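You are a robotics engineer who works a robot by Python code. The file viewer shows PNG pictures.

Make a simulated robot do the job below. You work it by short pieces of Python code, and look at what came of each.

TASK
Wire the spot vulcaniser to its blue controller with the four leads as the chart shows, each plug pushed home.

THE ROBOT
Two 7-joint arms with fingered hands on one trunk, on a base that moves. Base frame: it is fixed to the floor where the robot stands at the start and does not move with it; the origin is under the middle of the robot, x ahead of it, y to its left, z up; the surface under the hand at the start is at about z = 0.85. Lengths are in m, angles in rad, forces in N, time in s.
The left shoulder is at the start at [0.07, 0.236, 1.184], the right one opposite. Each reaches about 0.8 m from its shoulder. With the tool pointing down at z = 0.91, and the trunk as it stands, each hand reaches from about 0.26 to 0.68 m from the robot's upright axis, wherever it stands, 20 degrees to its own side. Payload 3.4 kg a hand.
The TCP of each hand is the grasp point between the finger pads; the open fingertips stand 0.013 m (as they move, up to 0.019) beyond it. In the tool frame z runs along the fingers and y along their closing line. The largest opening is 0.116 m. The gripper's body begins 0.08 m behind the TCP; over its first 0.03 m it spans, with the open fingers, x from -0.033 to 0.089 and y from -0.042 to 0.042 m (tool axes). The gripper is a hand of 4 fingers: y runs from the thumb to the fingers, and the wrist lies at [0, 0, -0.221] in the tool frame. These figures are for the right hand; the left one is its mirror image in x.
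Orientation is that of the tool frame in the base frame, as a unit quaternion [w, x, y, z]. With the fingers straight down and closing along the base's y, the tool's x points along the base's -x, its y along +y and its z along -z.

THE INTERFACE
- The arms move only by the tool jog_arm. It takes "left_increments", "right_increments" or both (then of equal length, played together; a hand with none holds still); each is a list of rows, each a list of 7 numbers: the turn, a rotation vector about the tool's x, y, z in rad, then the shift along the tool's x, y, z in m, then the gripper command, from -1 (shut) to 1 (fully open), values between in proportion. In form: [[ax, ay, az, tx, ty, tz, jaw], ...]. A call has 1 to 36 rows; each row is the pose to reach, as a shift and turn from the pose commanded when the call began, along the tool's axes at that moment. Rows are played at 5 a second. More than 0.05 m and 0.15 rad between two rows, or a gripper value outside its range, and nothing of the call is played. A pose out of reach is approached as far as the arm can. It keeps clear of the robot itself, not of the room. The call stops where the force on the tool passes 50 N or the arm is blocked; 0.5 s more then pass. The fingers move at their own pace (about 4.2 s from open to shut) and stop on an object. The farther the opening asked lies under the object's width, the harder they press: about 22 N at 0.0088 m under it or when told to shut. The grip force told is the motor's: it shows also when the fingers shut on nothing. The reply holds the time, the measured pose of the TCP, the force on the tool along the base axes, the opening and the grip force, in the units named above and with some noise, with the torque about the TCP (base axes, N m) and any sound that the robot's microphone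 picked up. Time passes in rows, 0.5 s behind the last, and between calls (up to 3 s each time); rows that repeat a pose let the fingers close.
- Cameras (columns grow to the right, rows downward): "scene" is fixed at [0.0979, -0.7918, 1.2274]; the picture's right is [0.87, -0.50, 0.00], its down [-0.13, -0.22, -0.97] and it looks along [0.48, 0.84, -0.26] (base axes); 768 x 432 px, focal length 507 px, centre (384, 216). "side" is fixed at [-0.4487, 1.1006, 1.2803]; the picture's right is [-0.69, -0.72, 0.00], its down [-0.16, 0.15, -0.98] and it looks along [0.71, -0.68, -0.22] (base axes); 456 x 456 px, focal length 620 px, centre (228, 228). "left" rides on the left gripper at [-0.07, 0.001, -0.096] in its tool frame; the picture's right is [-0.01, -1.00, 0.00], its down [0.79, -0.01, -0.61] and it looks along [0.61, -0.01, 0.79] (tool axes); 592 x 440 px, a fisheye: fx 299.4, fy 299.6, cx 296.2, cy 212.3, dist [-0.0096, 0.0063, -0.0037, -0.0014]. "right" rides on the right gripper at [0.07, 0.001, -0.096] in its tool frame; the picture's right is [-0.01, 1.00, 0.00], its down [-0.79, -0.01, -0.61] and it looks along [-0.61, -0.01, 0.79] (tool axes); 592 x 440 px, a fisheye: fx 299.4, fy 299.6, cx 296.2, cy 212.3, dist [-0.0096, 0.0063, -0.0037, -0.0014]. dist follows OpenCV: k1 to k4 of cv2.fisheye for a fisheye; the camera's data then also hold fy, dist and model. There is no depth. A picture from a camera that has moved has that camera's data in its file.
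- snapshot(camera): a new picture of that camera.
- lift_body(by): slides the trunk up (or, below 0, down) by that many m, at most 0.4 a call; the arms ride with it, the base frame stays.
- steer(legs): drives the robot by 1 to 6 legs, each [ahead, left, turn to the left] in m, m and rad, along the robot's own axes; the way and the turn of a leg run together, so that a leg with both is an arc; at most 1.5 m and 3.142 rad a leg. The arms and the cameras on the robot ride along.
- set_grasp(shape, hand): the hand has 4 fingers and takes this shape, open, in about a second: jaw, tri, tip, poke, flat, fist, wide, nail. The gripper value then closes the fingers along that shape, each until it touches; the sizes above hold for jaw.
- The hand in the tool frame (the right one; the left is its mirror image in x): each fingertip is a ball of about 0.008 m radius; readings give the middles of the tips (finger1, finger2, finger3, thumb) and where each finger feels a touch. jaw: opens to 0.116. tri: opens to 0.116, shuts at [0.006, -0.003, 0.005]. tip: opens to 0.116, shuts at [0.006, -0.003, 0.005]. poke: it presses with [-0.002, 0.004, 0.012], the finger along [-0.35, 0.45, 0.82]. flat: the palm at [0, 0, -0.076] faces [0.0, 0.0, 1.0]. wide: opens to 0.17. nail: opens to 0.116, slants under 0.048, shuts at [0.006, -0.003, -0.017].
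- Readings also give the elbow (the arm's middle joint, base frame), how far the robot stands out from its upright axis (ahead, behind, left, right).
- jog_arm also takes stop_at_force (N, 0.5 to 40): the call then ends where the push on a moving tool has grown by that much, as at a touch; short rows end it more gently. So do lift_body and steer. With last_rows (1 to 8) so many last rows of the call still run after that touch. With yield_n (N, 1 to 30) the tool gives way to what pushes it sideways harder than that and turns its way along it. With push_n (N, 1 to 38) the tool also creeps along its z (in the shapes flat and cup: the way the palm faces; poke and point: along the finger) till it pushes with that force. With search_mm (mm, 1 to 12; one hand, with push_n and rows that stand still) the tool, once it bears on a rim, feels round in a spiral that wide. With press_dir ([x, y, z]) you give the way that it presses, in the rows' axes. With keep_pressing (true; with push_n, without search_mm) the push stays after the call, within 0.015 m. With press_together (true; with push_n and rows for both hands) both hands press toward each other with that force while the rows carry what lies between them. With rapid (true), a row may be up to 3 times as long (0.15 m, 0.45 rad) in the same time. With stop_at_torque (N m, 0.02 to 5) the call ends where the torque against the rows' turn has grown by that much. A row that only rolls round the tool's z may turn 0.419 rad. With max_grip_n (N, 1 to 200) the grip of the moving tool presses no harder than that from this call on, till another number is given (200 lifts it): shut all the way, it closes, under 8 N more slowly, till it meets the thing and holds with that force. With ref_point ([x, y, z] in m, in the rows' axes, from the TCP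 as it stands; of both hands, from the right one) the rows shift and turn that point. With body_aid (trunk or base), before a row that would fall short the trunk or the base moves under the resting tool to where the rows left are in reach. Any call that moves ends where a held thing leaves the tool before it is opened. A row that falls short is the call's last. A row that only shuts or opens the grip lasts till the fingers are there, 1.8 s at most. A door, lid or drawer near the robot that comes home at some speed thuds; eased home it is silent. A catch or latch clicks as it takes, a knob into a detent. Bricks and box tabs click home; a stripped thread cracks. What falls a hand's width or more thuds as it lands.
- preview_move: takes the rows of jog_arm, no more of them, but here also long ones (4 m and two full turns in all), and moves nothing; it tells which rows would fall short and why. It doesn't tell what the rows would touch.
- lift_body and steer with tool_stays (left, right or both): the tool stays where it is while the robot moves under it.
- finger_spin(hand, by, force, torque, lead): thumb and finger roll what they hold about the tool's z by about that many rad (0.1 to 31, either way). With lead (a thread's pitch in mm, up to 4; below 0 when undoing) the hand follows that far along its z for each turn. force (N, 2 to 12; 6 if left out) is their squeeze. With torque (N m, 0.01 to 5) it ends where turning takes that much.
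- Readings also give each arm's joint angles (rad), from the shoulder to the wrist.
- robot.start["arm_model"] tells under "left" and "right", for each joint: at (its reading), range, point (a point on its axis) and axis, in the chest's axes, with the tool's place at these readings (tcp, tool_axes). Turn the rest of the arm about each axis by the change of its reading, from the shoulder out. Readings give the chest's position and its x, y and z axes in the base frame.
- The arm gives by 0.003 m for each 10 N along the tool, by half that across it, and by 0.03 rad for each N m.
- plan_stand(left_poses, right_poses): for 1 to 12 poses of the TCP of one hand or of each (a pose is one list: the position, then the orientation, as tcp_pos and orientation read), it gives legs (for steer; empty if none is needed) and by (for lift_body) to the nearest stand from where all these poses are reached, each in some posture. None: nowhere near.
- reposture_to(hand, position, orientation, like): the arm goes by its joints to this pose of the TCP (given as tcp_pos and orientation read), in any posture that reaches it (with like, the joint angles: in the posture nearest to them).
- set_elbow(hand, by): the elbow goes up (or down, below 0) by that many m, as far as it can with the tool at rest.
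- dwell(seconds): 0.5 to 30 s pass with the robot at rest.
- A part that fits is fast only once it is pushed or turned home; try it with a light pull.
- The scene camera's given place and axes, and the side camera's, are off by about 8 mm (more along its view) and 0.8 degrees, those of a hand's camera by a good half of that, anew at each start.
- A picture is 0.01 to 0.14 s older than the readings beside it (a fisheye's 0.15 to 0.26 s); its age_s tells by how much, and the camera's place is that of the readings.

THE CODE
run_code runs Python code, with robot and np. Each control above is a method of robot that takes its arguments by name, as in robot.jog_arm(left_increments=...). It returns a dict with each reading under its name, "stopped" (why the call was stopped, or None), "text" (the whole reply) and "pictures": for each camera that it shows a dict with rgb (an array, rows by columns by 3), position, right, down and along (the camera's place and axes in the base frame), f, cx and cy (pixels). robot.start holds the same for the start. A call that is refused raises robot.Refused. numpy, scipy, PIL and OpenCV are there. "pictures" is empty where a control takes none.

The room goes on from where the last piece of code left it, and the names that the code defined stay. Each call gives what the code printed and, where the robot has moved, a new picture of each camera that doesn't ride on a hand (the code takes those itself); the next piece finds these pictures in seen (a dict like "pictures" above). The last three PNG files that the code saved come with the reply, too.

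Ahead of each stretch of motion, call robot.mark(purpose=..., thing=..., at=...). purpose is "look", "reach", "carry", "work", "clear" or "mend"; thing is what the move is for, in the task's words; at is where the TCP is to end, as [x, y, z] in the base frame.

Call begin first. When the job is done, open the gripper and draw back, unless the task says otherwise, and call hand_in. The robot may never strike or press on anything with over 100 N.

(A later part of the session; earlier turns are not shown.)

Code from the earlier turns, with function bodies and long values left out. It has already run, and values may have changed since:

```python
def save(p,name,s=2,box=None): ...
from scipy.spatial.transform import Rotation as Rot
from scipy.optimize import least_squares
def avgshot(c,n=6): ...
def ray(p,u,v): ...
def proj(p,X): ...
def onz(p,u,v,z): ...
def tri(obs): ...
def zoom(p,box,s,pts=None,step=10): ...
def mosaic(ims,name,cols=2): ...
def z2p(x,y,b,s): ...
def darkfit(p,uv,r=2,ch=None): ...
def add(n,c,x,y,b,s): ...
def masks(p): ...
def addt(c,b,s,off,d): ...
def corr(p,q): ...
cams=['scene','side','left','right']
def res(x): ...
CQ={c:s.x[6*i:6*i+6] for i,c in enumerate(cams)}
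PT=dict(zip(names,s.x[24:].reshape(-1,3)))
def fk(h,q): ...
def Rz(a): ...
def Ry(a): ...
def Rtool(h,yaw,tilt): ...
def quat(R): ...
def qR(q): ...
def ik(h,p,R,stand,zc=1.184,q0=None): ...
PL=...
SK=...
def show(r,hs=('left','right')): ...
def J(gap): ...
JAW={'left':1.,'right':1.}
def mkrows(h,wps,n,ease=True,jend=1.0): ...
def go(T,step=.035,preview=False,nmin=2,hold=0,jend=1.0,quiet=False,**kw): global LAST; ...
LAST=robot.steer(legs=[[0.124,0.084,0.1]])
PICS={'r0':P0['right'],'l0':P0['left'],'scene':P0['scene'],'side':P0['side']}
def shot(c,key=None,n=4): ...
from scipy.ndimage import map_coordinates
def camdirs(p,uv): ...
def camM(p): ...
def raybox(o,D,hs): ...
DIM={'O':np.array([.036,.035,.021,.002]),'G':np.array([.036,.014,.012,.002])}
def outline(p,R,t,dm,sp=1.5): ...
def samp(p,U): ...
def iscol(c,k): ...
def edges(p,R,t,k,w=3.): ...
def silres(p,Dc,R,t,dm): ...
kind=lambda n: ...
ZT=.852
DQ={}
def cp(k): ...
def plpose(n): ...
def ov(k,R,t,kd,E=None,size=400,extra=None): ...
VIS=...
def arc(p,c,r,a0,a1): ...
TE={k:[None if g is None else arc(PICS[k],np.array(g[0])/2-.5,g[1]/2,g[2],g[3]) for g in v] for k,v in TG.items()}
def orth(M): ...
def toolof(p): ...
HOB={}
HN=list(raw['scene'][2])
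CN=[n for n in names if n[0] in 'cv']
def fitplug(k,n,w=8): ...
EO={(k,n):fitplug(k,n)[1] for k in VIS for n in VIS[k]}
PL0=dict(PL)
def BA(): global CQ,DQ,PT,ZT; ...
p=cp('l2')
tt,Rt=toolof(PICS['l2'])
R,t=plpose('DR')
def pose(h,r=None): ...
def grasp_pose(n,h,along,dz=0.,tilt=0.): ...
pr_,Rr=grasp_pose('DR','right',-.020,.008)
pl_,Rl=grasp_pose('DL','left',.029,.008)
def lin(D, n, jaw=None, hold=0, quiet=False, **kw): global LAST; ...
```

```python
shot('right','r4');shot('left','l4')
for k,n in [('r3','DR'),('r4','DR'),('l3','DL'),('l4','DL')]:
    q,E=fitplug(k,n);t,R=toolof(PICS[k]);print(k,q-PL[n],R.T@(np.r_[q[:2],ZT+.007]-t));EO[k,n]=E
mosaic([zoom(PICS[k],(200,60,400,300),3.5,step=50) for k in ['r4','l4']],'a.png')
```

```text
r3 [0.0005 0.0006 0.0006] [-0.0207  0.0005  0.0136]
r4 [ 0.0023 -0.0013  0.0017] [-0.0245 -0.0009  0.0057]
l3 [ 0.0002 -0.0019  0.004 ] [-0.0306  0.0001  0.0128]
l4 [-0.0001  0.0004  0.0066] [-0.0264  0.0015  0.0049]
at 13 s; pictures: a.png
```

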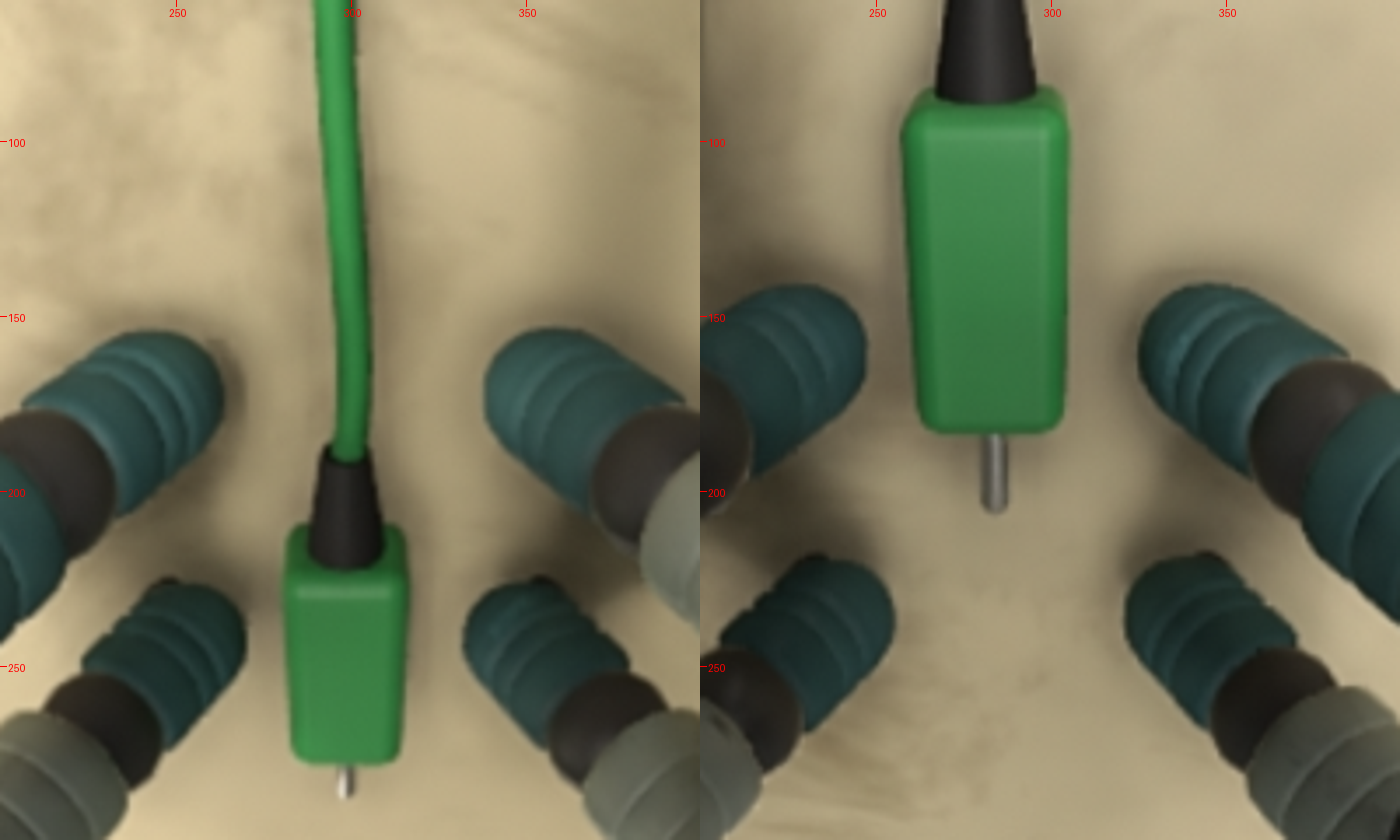

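```python
def raw_(A,quiet=False,**kw):
    global LAST
    LAST=robot.jog_arm(**{h+'_increments':np.array(v,float).tolist() for h,v in A.items()},**kw)
    for h,v in A.items(): JAW[h]=float(v[-1][6])
    if not quiet or LAST['stopped']: show(LAST,A.keys())
    return LAST
j=J(.006)
raw_({'right':[[0,0,0,-.002,-.001,0,j]]*5,'left':[[0,0,0,0,.0015,0,j]]*5})
shot('right','r5');shot('left','l5')
mosaic([zoom(PICS[k],(200,60,400,300),3.5,step=50) for k in ['r5','l5']],'a.png')
```

```text
t 15.0 stopped None {'left_mean force': [0.39, 0.07, 1.79], 'left_touch': [[-0.0182, 0.0107, 0.006], None, None, [-0.0191, -0.0074, 0.0045]], 'right_mean force': [-0.15, -0.06, 0.14], 'right_touch': [None, [-0.0186, 0.0077, 0.0034], [-0.0177, -0.0083, 0.0026], None], "left joints allow a turn about the tool's z of": [3.142, -2.793], "right joints allow a turn about the tool's z of": [2.967, -2.967]}
right p [0.7216, -0.2937, 0.8629] q [0.001, 0.668, 0.744, 0.001] F [-0.3, -0.2, 0.7] T [0.0, 0.0, 0.03] gap 0.0142 21.7 
   tips [[0.0184, 0.0052, -0.0003], [-0.0195, 0.0126, 0.0033], [-0.0188, -0.0126, 0.0029], [0.0186, -0.0088, 0.0021]] 
   j [1.625, 0.86, -2.059, 0.972, 1.864, -1.222, 0.042] elb [0.4277, -0.3111, 1.1785]
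left p [0.6348, 0.5561, 0.8655] q [0.0, 0.67, 0.742, -0.001] F [0.8, -1.0, 1.6] T [-0.02, -0.04, -0.02] gap 0.01 10.3 
   tips [[-0.019, 0.0139, 0.0046], [0.0192, 0.0064, 0.0026], [0.0201, -0.0059, 0.0019], [-0.019, -0.0122, 0.0037]] 
   j [1.524, 0.897, -1.836, 1.072, 1.695, -1.29, 0.162] elb [0.3349, 0.5476, 1.1663]
at 15 s; pictures: scene, side, a.png
```

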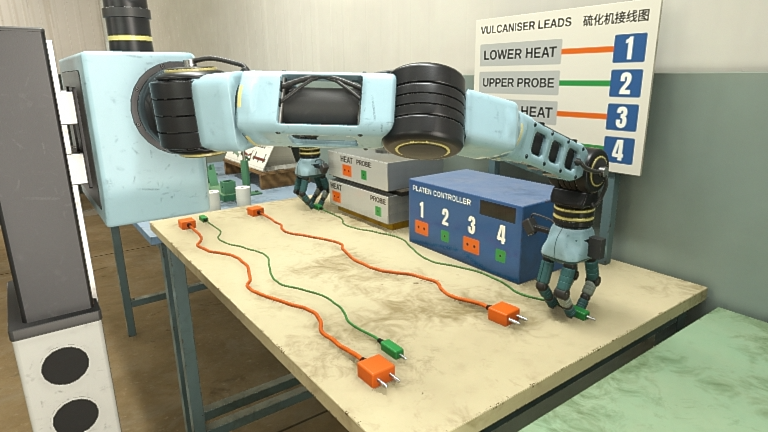

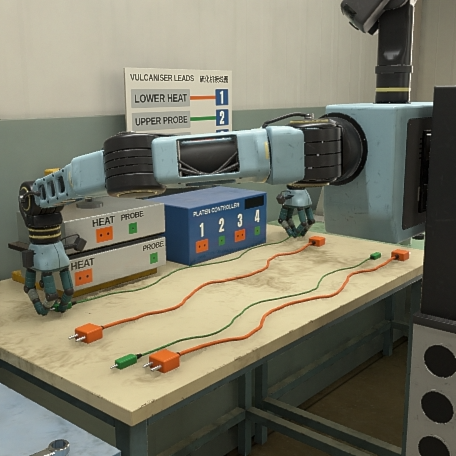

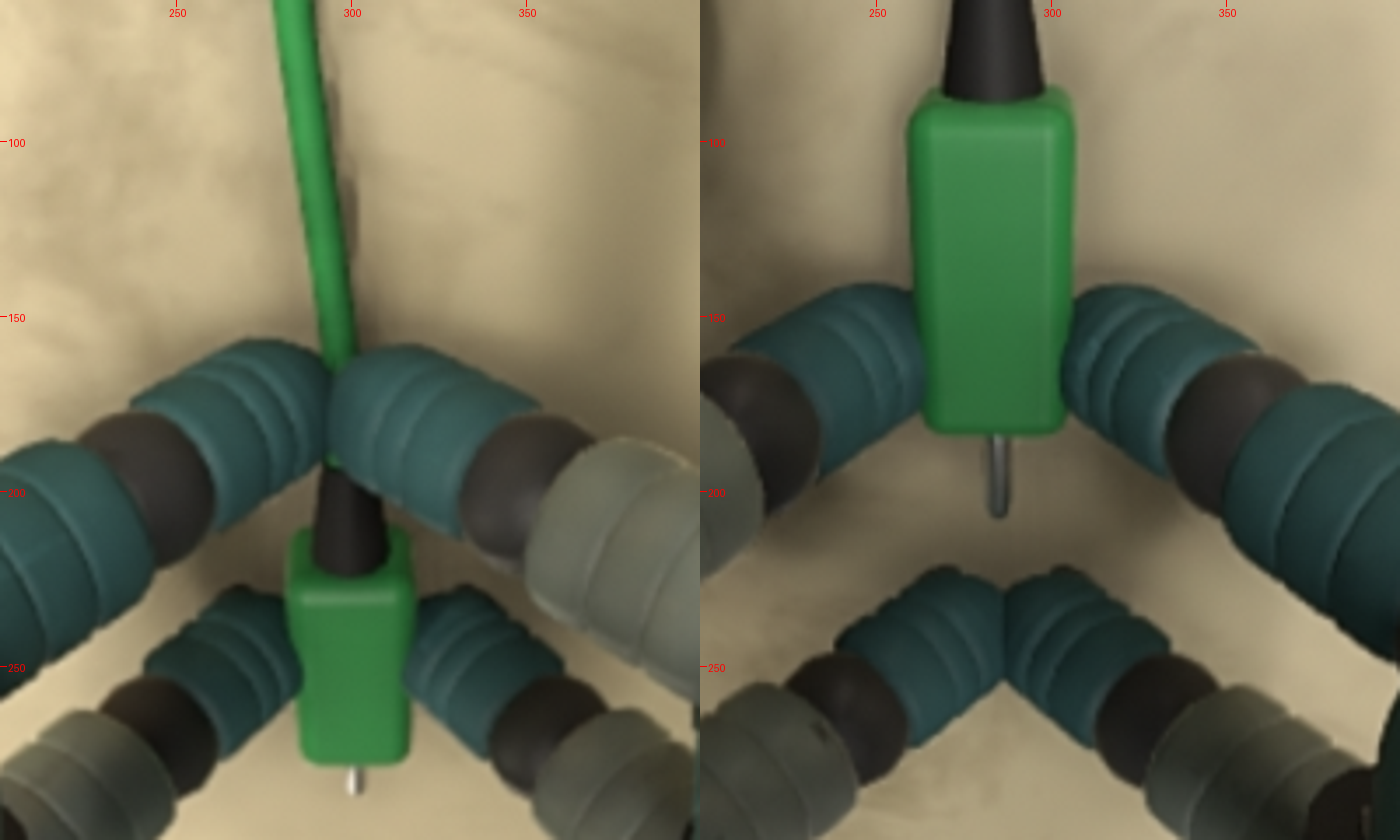

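```python
R,t=plpose('DL');p0,R0=pose('left');d=R[:,1]*.052
robot.mark(purpose='carry',thing="green lead's left plug, clear of the vulcaniser",at=(p0+d).tolist())
dl=R0.T@d
rows=[[0,0,0,*(dl*s+[0,0,-z]),JAW['left']] for s,z in [(.08,.002),(.3,.003),(.6,.003),(.85,.002),(1,0)]]+[[0,0,0,*dl,JAW['left']]]+[[0,0,0,*dl,J(.03)]]*2
raw_({'left':rows})
PL['DL']=PL['DL']+np.r_[d[:2],0]
shot('left','l6');q,E=fitplug('l6','DL');t,R=toolof(PICS['l6']);print(q,q-PL['DL'],R.T@(np.r_[q[:2],ZT+.007]-t));PL['DL']=q
save(PICS['l6'],'a.png',2);ov('l6',*plpose('DL'),'G',E,500).save('b.png')
```

```text
t 18.1 stopped None {'left_mean force': [0.02, -0.1, 0.21], 'right_mean force': [0.19, -0.08, 0.59], 'right_touch': [None, [-0.0189, 0.008, 0.0042], [-0.0179, -0.0079, 0.0046], None], "left joints allow a turn about the tool's z of": [3.142, -2.618]}
left p [0.5819, 0.5506, 0.8656] q [0.0, 0.67, 0.742, 0.0] F [-0.5, -0.4, 0.2] T [-0.02, 0.01, 0.04] gap 0.0303 0.1 
   tips [[-0.0189, 0.0243, 0.0049], [0.0188, 0.0236, 0.0041], [0.0189, -0.0226, 0.0032], [-0.0192, -0.0225, 0.0056]] 
   j [1.55, 1.114, -1.843, 1.41, 1.607, -1.278, 0.295] elb [0.2872, 0.5762, 1.1752]
[0.5852 0.5224 1.8009] [0.0015 0.0001 0.1333] [-0.0272  0.0018  0.0057]
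at 18 s; pictures: scene, side, a.png, b.png
```

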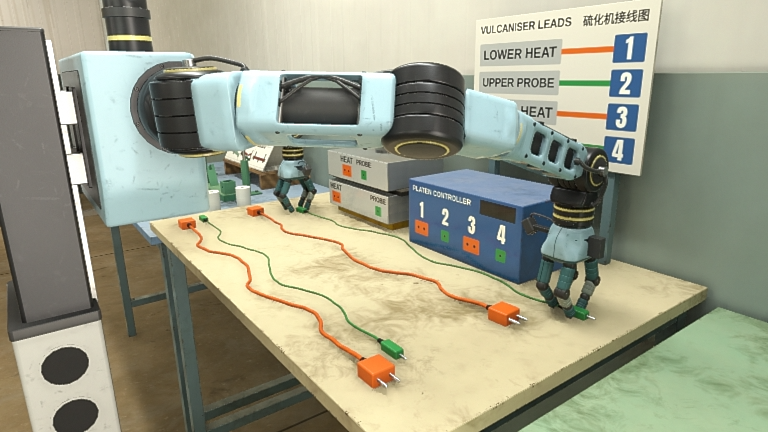

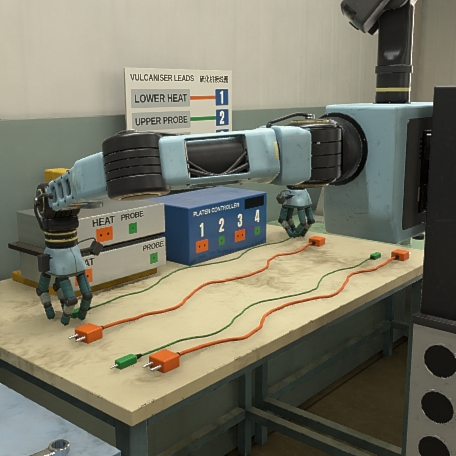

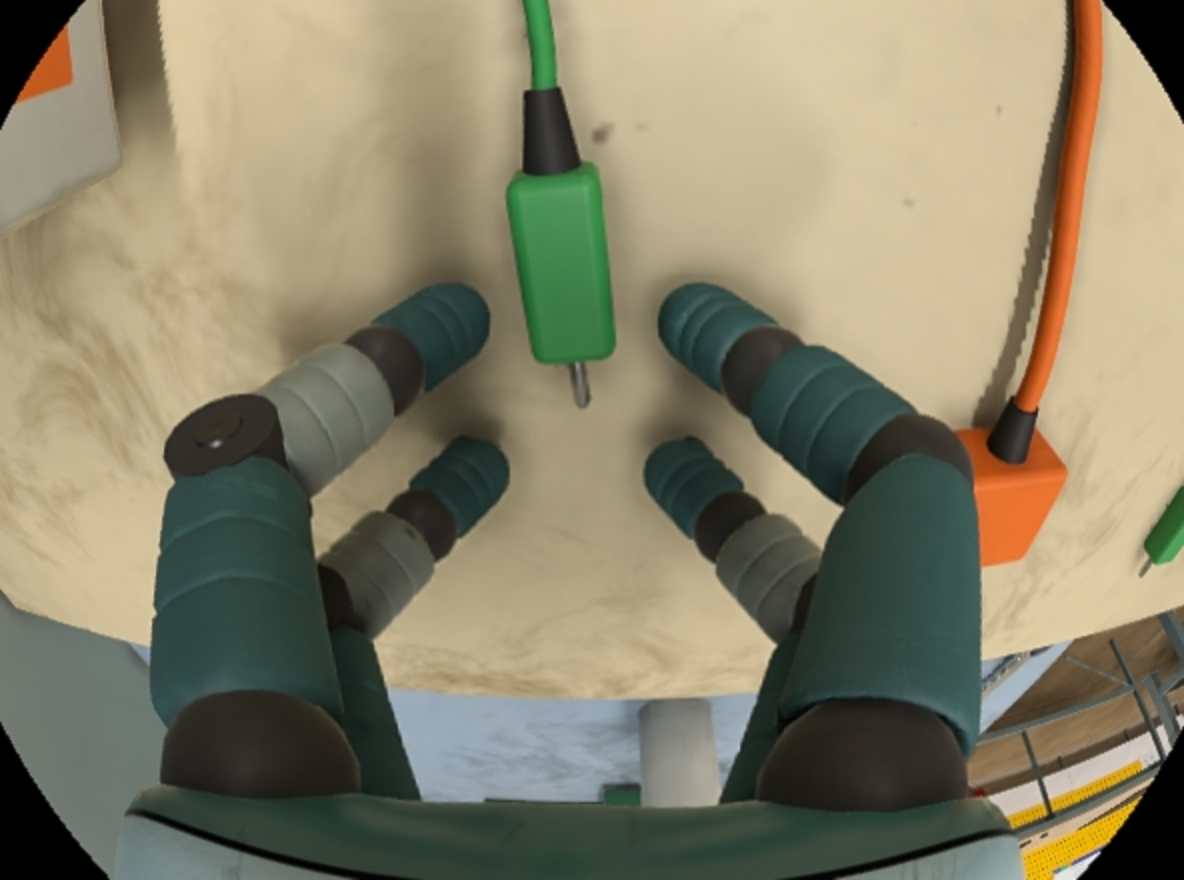

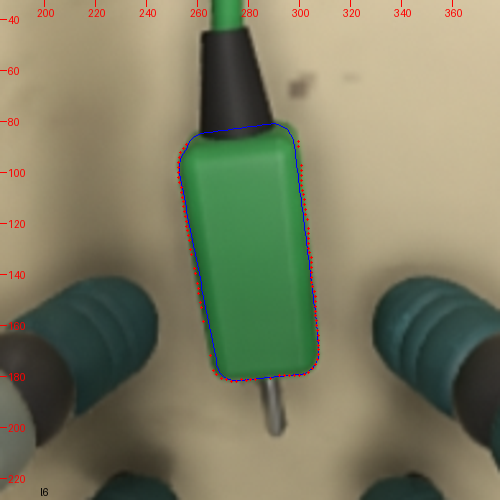

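```python
t0_,R0=toolof(PICS['l6']);p,Rg=grasp_pose('DL','left',-.020);d=R0.T@(p-t0_);d[2]=0;rv=Rot.from_matrix(R0.T@Rg).as_rotvec();print(d,rv)
robot.mark(purpose='reach',thing="green lead's left plug",at=p.tolist())
rows=[[*(rv*s),*(d*s+[0,0,-z]),J(.028)] for s,z in [(.1,.002),(.35,.003),(.65,.003),(.9,.002),(1,0)]]+[[*rv,*d,J(.028)]]+[[*rv,*d,-1]]*5
raw_({'left':rows})
shot('left','l7');zoom(PICS['l7'],(200,100,400,300),4,step=50).save('a.png')
```

```text
[-0.047   0.0044  0.    ] [ 0.0004 -0.0014 -0.1303]
t 22.2 stopped None {'left_mean force': [0.03, -0.04, 0.32], 'left_touch': [None, [0.0178, 0.0074, 0.0033], [0.0189, -0.0087, 0.0044], None], 'right_mean force': [-0.07, -0.07, 2.84], 'right_touch': [None, [-0.019, 0.0082, 0.0058], [-0.019, -0.0075, 0.0048], None], "left joints allow a turn about the tool's z of": [3.491, -2.443]}
left p [0.5917, 0.5037, 0.8651] q [0.001, 0.622, 0.783, 0.0] F [-0.2, -1.4, 0.2] T [-0.01, 0.0, 0.0] gap 0.0 20.7 
   tips [[-0.0198, 0.0078, 0.0058], [0.019, 0.0119, 0.0044], [0.0181, -0.014, 0.0038], [-0.0187, -0.0057, 0.0056]] 
   j [1.562, 1.049, -1.857, 1.48, 1.592, -1.272, 0.559] elb [0.3042, 0.5679, 1.1736]
at 22 s; pictures: scene, side, a.png
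```

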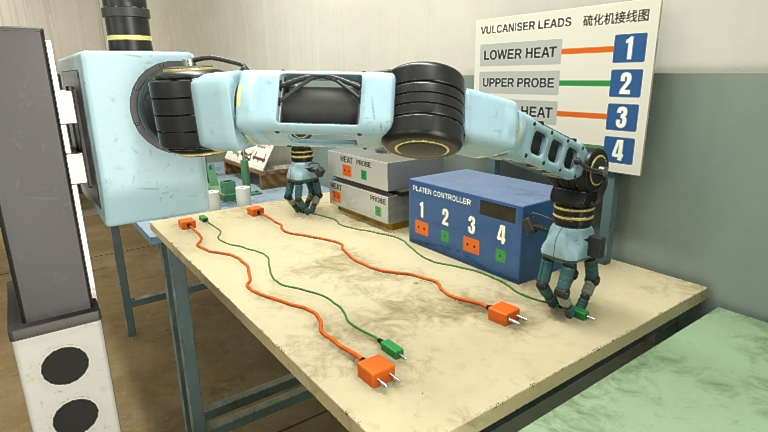

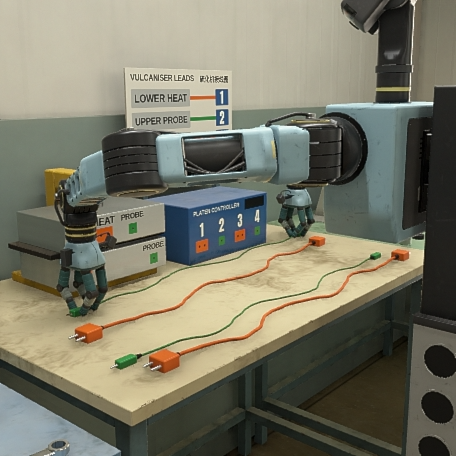

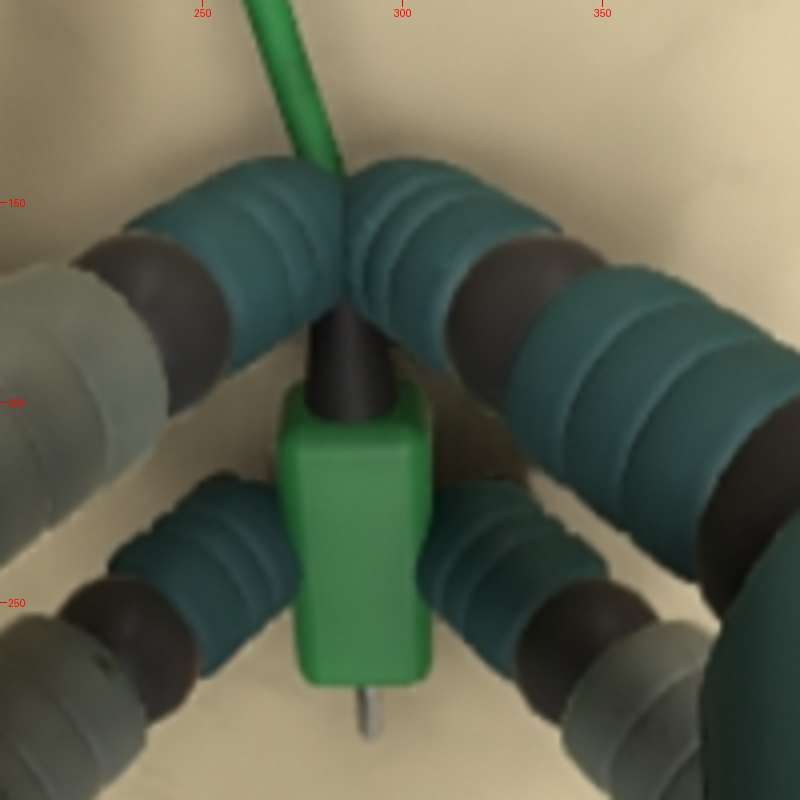

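```python
shot('right','r7')
def yawof(n):
    d=(PT['C1a']-PT['C4']) if n[0]=='C' else (PT['LHa']-PT['LP']);return np.arctan2(d[1],d[0])-np.pi/2
def pre(n,h,back=.066,dz=.005,tilt=0):
    a=yawof(n);return SK[n]-Rz(a)[:,0]*back+[0,0,dz],Rtool(h,a,tilt)
print(yawof('C4'),yawof('LP'))
T={'right':[((0.70,-0.28,0.89),Rtool('right',-1.3,0),-1),((0.645,-0.19,0.901),Rtool('right',-.35,0)),pre('C4','right',.068)],
   'left':[((0.587,0.47,0.895),Rtool('left',1.62,0)),((0.592,0.31,0.904),Rtool('left',.5,0)),pre('LP','left')]}
go(T,preview=True)
robot.mark(purpose='carry',thing='green lead to socket 4 and lower probe',at=T['right'][-1][0].tolist())
go(T,step=.038)
shot('right','r8');shot('left','l8');shot('scene','s8');shot('side','d8')
save(PICS['r8'],'a.png',2);save(PICS['l8'],'b.png',2)
mosaic([zoom(PICS['s8'],(430,210,520,280),8),zoom(PICS['s8'],(320,170,410,240),8),zoom(PICS['d8'],(130,220,220,290),8),zoom(PICS['d8'],(230,190,320,260),8)],'c.png')
```

```text
0.10170259656043079 0.10451057310737144
22 every row is in reach
left fingertips at the last pose, as now bent (base frame): [[0.604, 0.245, 0.897], [0.643, 0.244, 0.899], [0.64, 0.27, 0.899], [0.604, 0.257, 0.897]]
right fingertips at the last pose, as now bent (base frame): [[0.639, -0.137, 0.899], [0.676, -0.125, 0.896], [0.679, -0.152, 0.896], [0.64, -0.15, 0.898]]
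t 26.9 stopped None {'left_touch': [None, [0.0177, 0.0069, 0.0039], [0.0189, -0.009, 0.0042], None], 'right_touch': [None, [-0.019, 0.008, 0.0049], [-0.0178, -0.0079, 0.0057], None], "left joints allow a turn about the tool's z of": [2.269, -3.665], "right joints allow a turn about the tool's z of": [4.014, -1.92]}
right p [0.6587, -0.1403, 0.9014] q [-0.002, -0.049, 0.999, 0.002] F [-0.9, -0.2, -0.7] T [-0.05, -0.01, 0.02] gap 0.0072 21.9 
   tips [[0.019, 0.0037, 0.001], [-0.0186, 0.0131, 0.0055], [-0.0191, -0.0133, 0.0049], [0.0191, -0.0056, 0.0022]] 
   j [1.761, 0.895, -2.012, 1.576, 1.696, -1.278, -0.934] elb [0.4184, -0.3173, 1.2063]
left p [0.6226, 0.2527, 0.9015] q [0.0, 0.999, 0.05, 0.003] F [0.6, 1.1, -0.2] T [0.01, 0.0, 0.0] gap 0.0 20.0 
   tips [[-0.0191, 0.0061, 0.0057], [0.019, 0.0119, 0.0044], [0.0187, -0.0137, 0.0039], [-0.019, -0.0039, 0.0051]] 
   j [1.58, 0.51, -1.763, 1.489, 1.59, -1.379, -0.592] elb [0.4036, 0.4637, 1.1793]
at 30 s; pictures: scene, side, a.png, b.png, c.png
```

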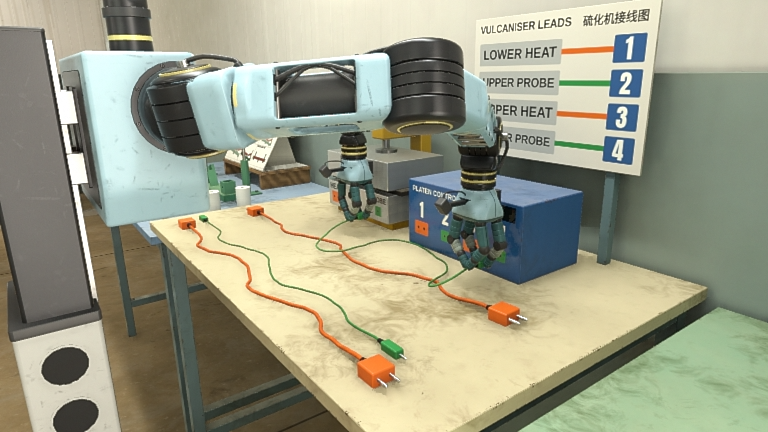

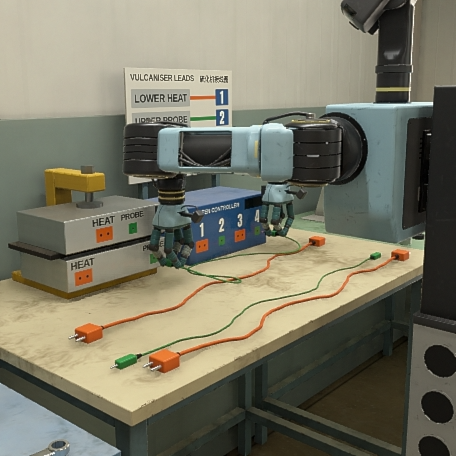

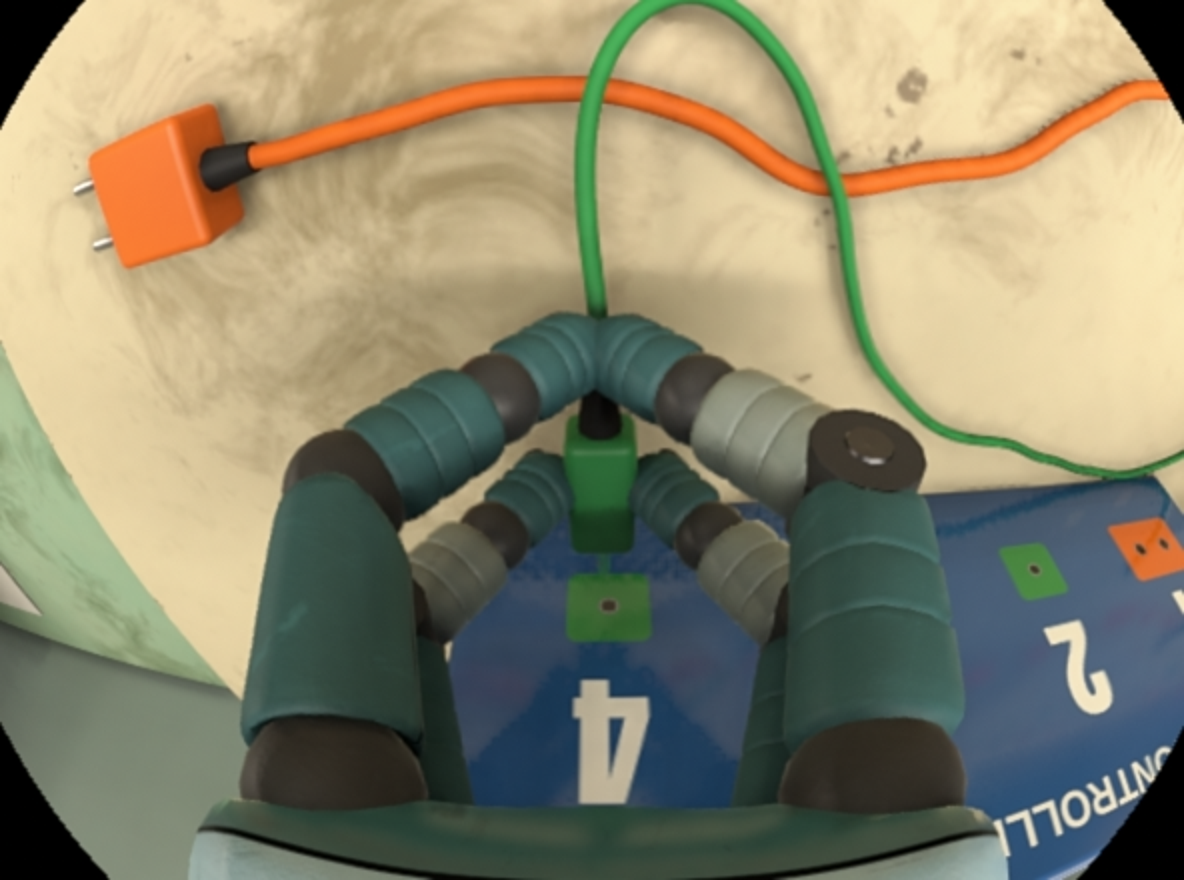

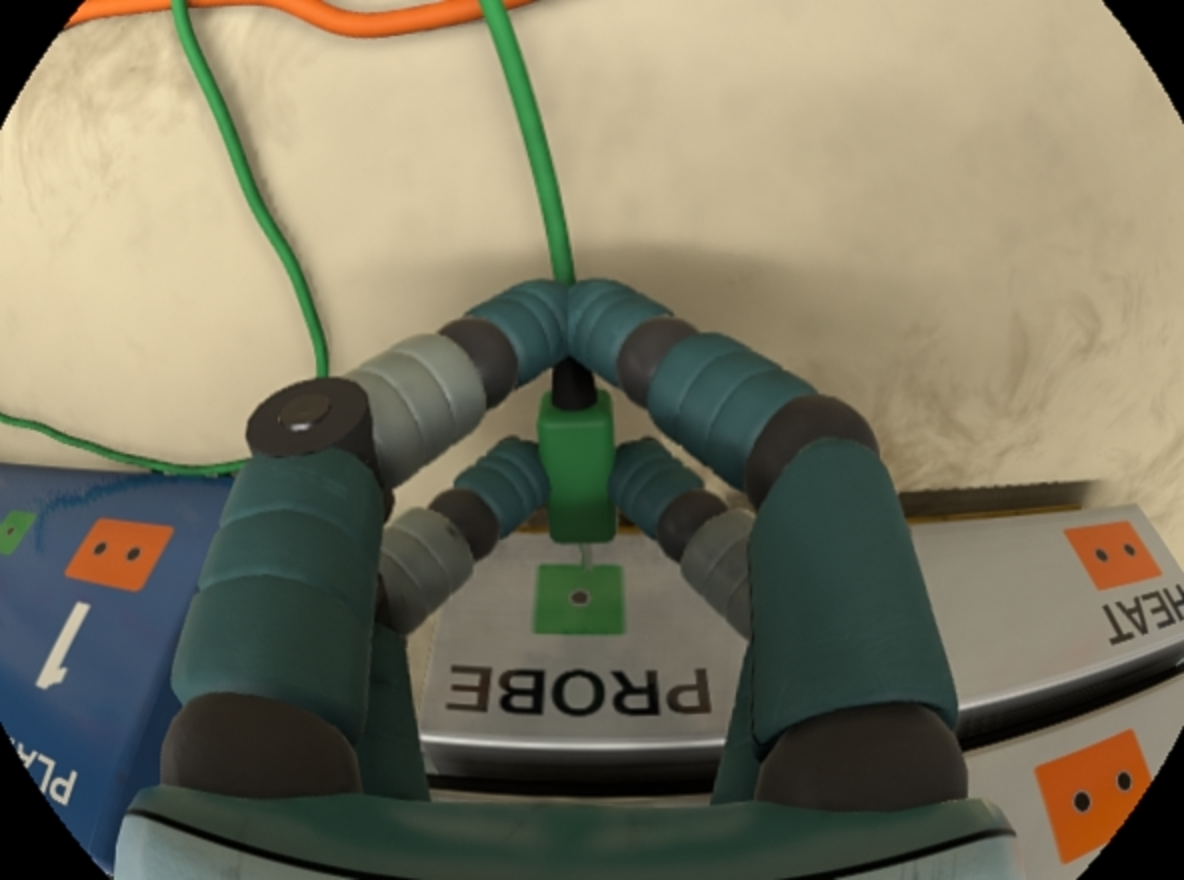

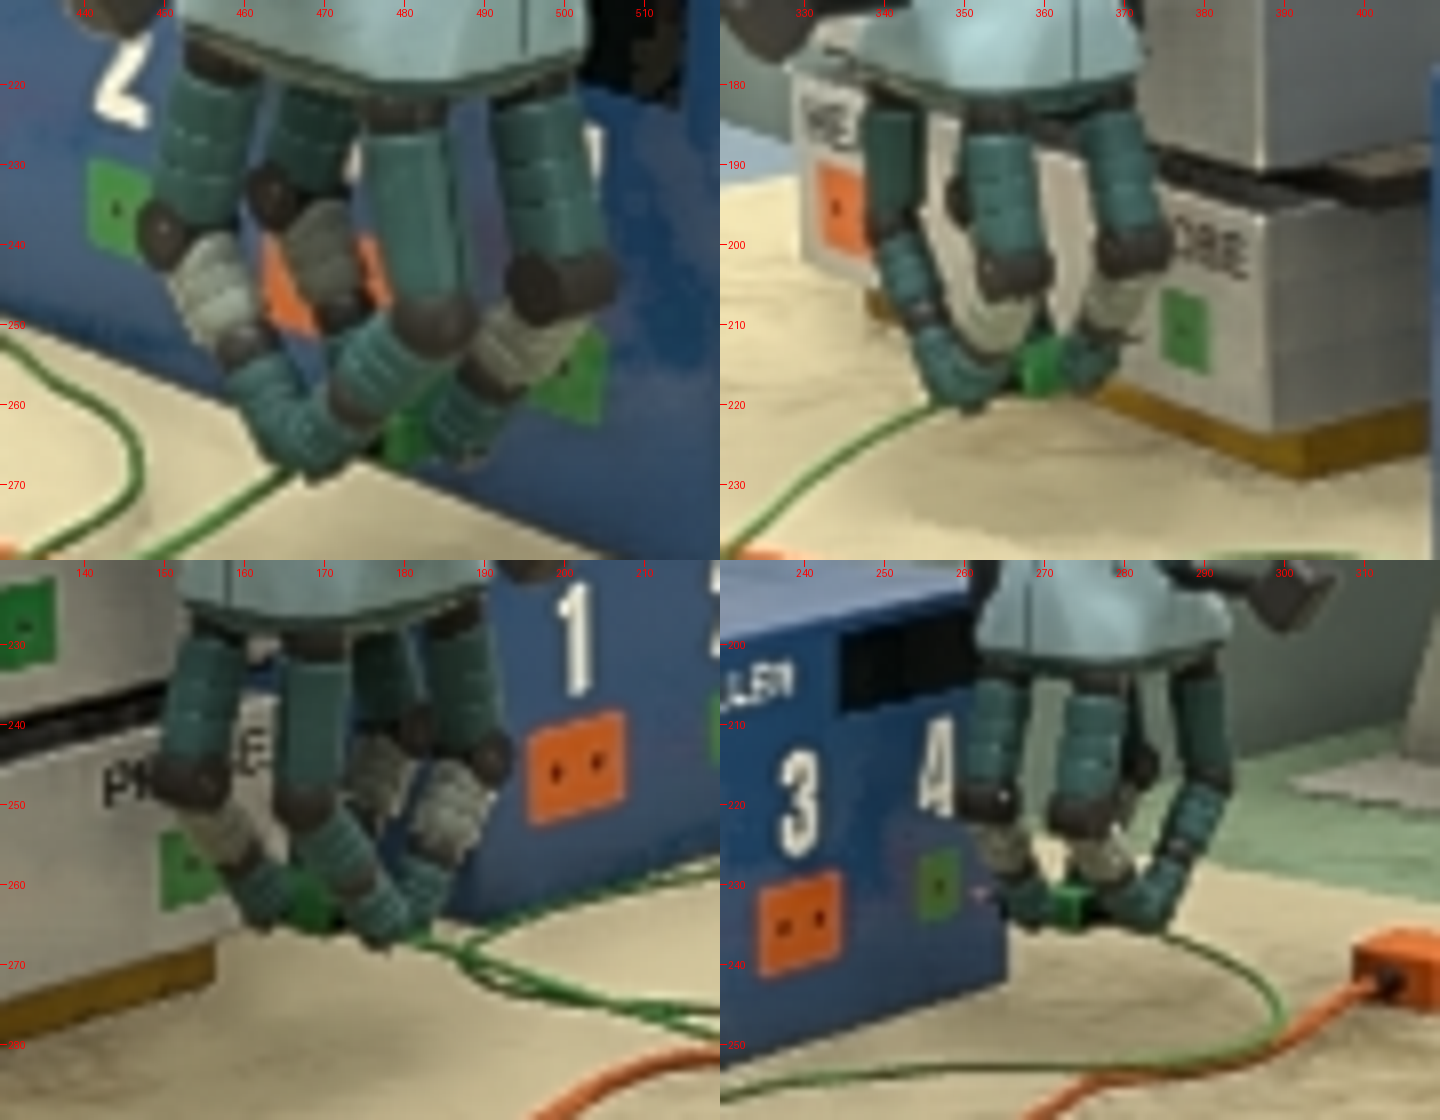

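```python
def hole(p,uv,r=6):
    g=np.asarray(p['rgb'],float).max(2);ss=np.arange(-r,r+.01,.2);c=np.array(uv,float)
    from scipy.ndimage import label
    for it in range(2):
        uu,vv=np.meshgrid(c[0]+ss,c[1]+ss);W=map_coordinates(g,[vv,uu],order=3)
        Wm=W+2*np.hypot(uu-c[0],vv-c[1]);i=np.unravel_index(Wm.argmin(),W.shape);th=(W[i]+np.median(W))/2
        l,_=label(W<th);m=l==l[i];c=np.array([uu[m].mean(),vv[m].mean()])
    return c
HOB['r8']={n:hole(PICS['r8'],np.array(xy)/2-.5,5) for n,xy in dict(C4=(608,606),C2=(1034,569),C1b=(1141,549),C1a=(1163,544)).items()}
HOB['l8']={n:hole(PICS['l8'],np.array(xy)/2-.5,6) for n,xy in dict(LP=(580,597),C1b=(99,549),C1a=(133,554),LHb=(1101,555),LHa=(1129,550),UHb=(1082,802),UHa=(1124,781)).items()}
PLs=PL['DL'];PL['DL']=PL0['DL']
VIS.update(r3=['CR','DR'],l3=['CL','DL'],r4=['CR','DR'],l4=['CL','DL'],r8=['CR'])
for k in ['r3','l3','r4','l4','r8']:
    for n in VIS[k]: EO[k,n]=fitplug(k,n)[1]
PL['DL']=PLs
def BA():
    global ZT,PT,CQ,DQ
    hk=[k for k in PICS if PICS[k]['cam'] in JAW and (k in HOB or k in VIS)];pn=list(PL0)
    x0={**{('c',c):CQ[c] for c in cams},**{('d',k):DQ.get(k,np.zeros(6)) for k in hk},**{('p',n):PT[n] for n in HN+CN},**{('g',n):np.array(PL0[n]) for n in pn},'O':DIM['O'],'G':DIM['G'],'z':np.array([ZT]),'b':np.zeros(4),'f':np.array([0,0,.008])}
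    ix={};o=0
    for k,v in x0.items(): ix[k]=slice(o,o+len(v));o+=len(v)
    DC={kn:camdirs(PICS[kn[0]],E) for kn,E in EO.items() if len(E)>3}
    TD={k:[None if e is None else camdirs(PICS[k],e) for e in v] for k,v in TE.items()};TP={k:toolof(PICS[k]) for k in TE}
    def f(x,rep=False):
        V={k:x[s] for k,s in ix.items()};r={}
        r['cam']=np.concatenate([V['c',c]/(np.array([.006,.006,.012,.01,.01,.01])*(1 if i<2 else .55)) for i,c in enumerate(cams)])
        r['dq']=np.concatenate([V['d',k]/np.array([.001]*3+[.002]*3) for k in hk])
        pp={k:corr(PICS[k],V['c',PICS[k]['cam']]+V.get(('d',k),0)) for k in hk+['scene','side']}
        for k,o in HOB.items():
            r['h'+k]=((proj(pp[k],np.array([V['p',n] for n in o]))-np.array(list(o.values())))/np.array([.2 if n in HN else .6 for n in o])[:,None]).ravel()
        for (k,n),Dc in DC.items():
            g=V['g',n];dm=V[kind(n)];r[k+n]=(silres(pp[k],Dc,Rz(g[2]),np.r_[g[:2],V['z']+dm[2]/2],dm)-V['b'][cams.index(PICS[k]['cam'])])/.6
        for k in TE:
            t,R=TP[k];rr=[];pk=corr(PICS[k],V['c',PICS[k]['cam']])
            for i,Dc in enumerate(TD[k]):
                if Dc is None: continue
                tp=PICS[k]['tips'][i];c=t+R@(tp+[0,np.sign(tp[1])*V['f'][0],V['f'][1]])-pk['position']
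                rr.append((np.linalg.norm(np.cross(Dc@camM(pk).T,c),axis=1)-V['f'][2])/.0015)
            r['t'+k]=np.concatenate(rr)
        r['f']=(V['f']-[0,0,.008])/.001
        r['touch']=np.array([toolof(corr(PICS[k],V['d',k]))[0][2]-V['z'][0]-.0135 for k in ['r4','l4']])/.001
        for grp in (['C1a','C1b','C2','C3a','C3b','C4'],['LHa','LHb','LP'],['UHa','UHb','UP']):
            zs=np.array([V['p',n][2] for n in grp]);r['z'+grp[0]]=(zs-zs.mean())/.0001
        for grp in (['C1a','C1b','C2','C3a','C3b','C4'],['LHa','LHb','UHa','UHb','UP','LP']):
            X=np.array([V['p',n][:2] for n in grp]);d=X[-1]-X[0];d/=np.linalg.norm(d);r['l'+grp[0]]=(X-X[0])@[d[1],-d[0]]/.0001
        r['sp']=np.array([np.linalg.norm(V['p',n+'a']-V['p',n+'b'])-.019 for n in ['C1','C3','LH','UH']])/.0003
        if rep: return r
        return np.concatenate(list(r.values()))
    s=least_squares(f,np.concatenate(list(x0.values())),loss='soft_l1',x_scale='jac',max_nfev=10)
    V={k:s.x[q] for k,q in ix.items()};sd=np.sqrt(np.diag(np.linalg.pinv(s.jac.T@s.jac)))
    CQ={c:V['c',c] for c in cams};DQ={k:V['d',k] for k in hk};ZT=V['z'][0]
    for n in HN+CN: PT[n]=V['p',n]
    for n in pn: PL0[n]=V['g',n]
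    for k in 'OG': DIM[k]=V[k]
    for n in SK: SK[n]=PT[n] if n in PT else (PT[n+'a']+PT[n+'b'])/2
    print({k:round(float(np.sqrt(np.mean(v**2))),2) for k,v in f(s.x,True).items() if np.sqrt(np.mean(v**2))>.6 or k[0] in 'hdt'})
    for c in cams: print(c,CQ[c],sd[ix['c',c]])
    print('zt',ZT,sd[ix['z']],DIM,V['b'],V['f']);print(SK)
BA();PL.update(PL0);print(PL,yawof('C4'),yawof('LP'))
mosaic([zoom(PICS[k],(260,190,340,325),5,list(HOB.get(k,{}).values())) for k in ['r7','r8','l7','l8']],'a.png',4)
mosaic([zoom(PICS[k],(275,265,325,315),14,list(HOB.get(k,{}).values())) for k in ['r7','r8','l7','l8']],'b.png',2)
```

```text
{'cam': 0.77, 'dq': 0.83, 'hscene': 0.5, 'hside': 0.4, 'hr0': 0.39, 'hr1': 1.22, 'hr8': 2.61, 'hl8': 1.97, 'sideAL': 1.0, 'sideCL': 0.71, 'sideDL': 0.68, 'r0CL': 0.63, 'r1AR': 0.62, 'r1AL': 0.61, 'r2DR': 0.71, 'l2DL': 0.82, 'r3DR': 0.62, 'l3DL': 0.72, 'r4DR': 1.15, 'l4DL': 0.75, 'r3CR': 0.63, 'r4CR': 1.1, 'tr2': 0.58, 'tl2': 0.52, 'tr1': 0.57, 'tl1': 0.61, 'f': 1.38, 'touch': 1.79}
scene [ 0.0043  0.003  -0.0025 -0.0126  0.0006  0.0161] [0.0012 0.0017 0.0015 0.0007 0.0011 0.0007]
side [ 0.0023  0.0027 -0.0032  0.0014 -0.0026  0.0045] [0.0018 0.0019 0.0021 0.0008 0.0012 0.0007]
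left [ 0.0036  0.0014  0.0002  0.0016 -0.0009  0.0034] [0.0003 0.0011 0.0013 0.0023 0.0015 0.0014]
right [-0.0007 -0.0033 -0.0049 -0.0061 -0.0093 -0.0056] [0.0003 0.001  0.0013 0.0021 0.0016 0.0013]
zt 0.8512108969453613 [0.0016] {'O': array([0.0359, 0.0359, 0.0222, 0.0034]), 'G': array([0.0356, 0.0155, 0.014 , 0.003 ])} [-0.0329 -0.0339  0.0385  0.0009] [-0.     -0.0023  0.0073]
{'C1': array([0.7032, 0.0933, 0.896 ]), 'C2': array([0.7109, 0.0175, 0.896 ]), 'C3': array([ 0.7187, -0.0579,  0.8961]), 'C4': array([ 0.7263, -0.1333,  0.896 ]), 'LH': array([0.6654, 0.4581, 0.8992]), 'LP': array([0.6863, 0.2588, 0.8992]), 'UH': array([0.6717, 0.3986, 0.9812]), 'UP': array([0.68  , 0.319 , 0.9812])}
{'AR': array([ 0.3698, -0.2977, -1.4662]), 'BR': array([ 0.4175, -0.2573, -1.4632]), 'CR': array([ 0.6169, -0.2636, -1.3921]), 'DR': array([ 0.7235, -0.3127, -1.4707]), 'AL': array([0.2816, 0.5438, 1.6752]), 'BL': array([0.3298, 0.5837, 1.6697]), 'CL': array([0.4677, 0.5686, 1.7457]), 'DL': array([0.6355, 0.5272, 1.6705])} 0.10159810535160085 0.10459708636175868
at 30 s; pictures: a.png, b.png
```

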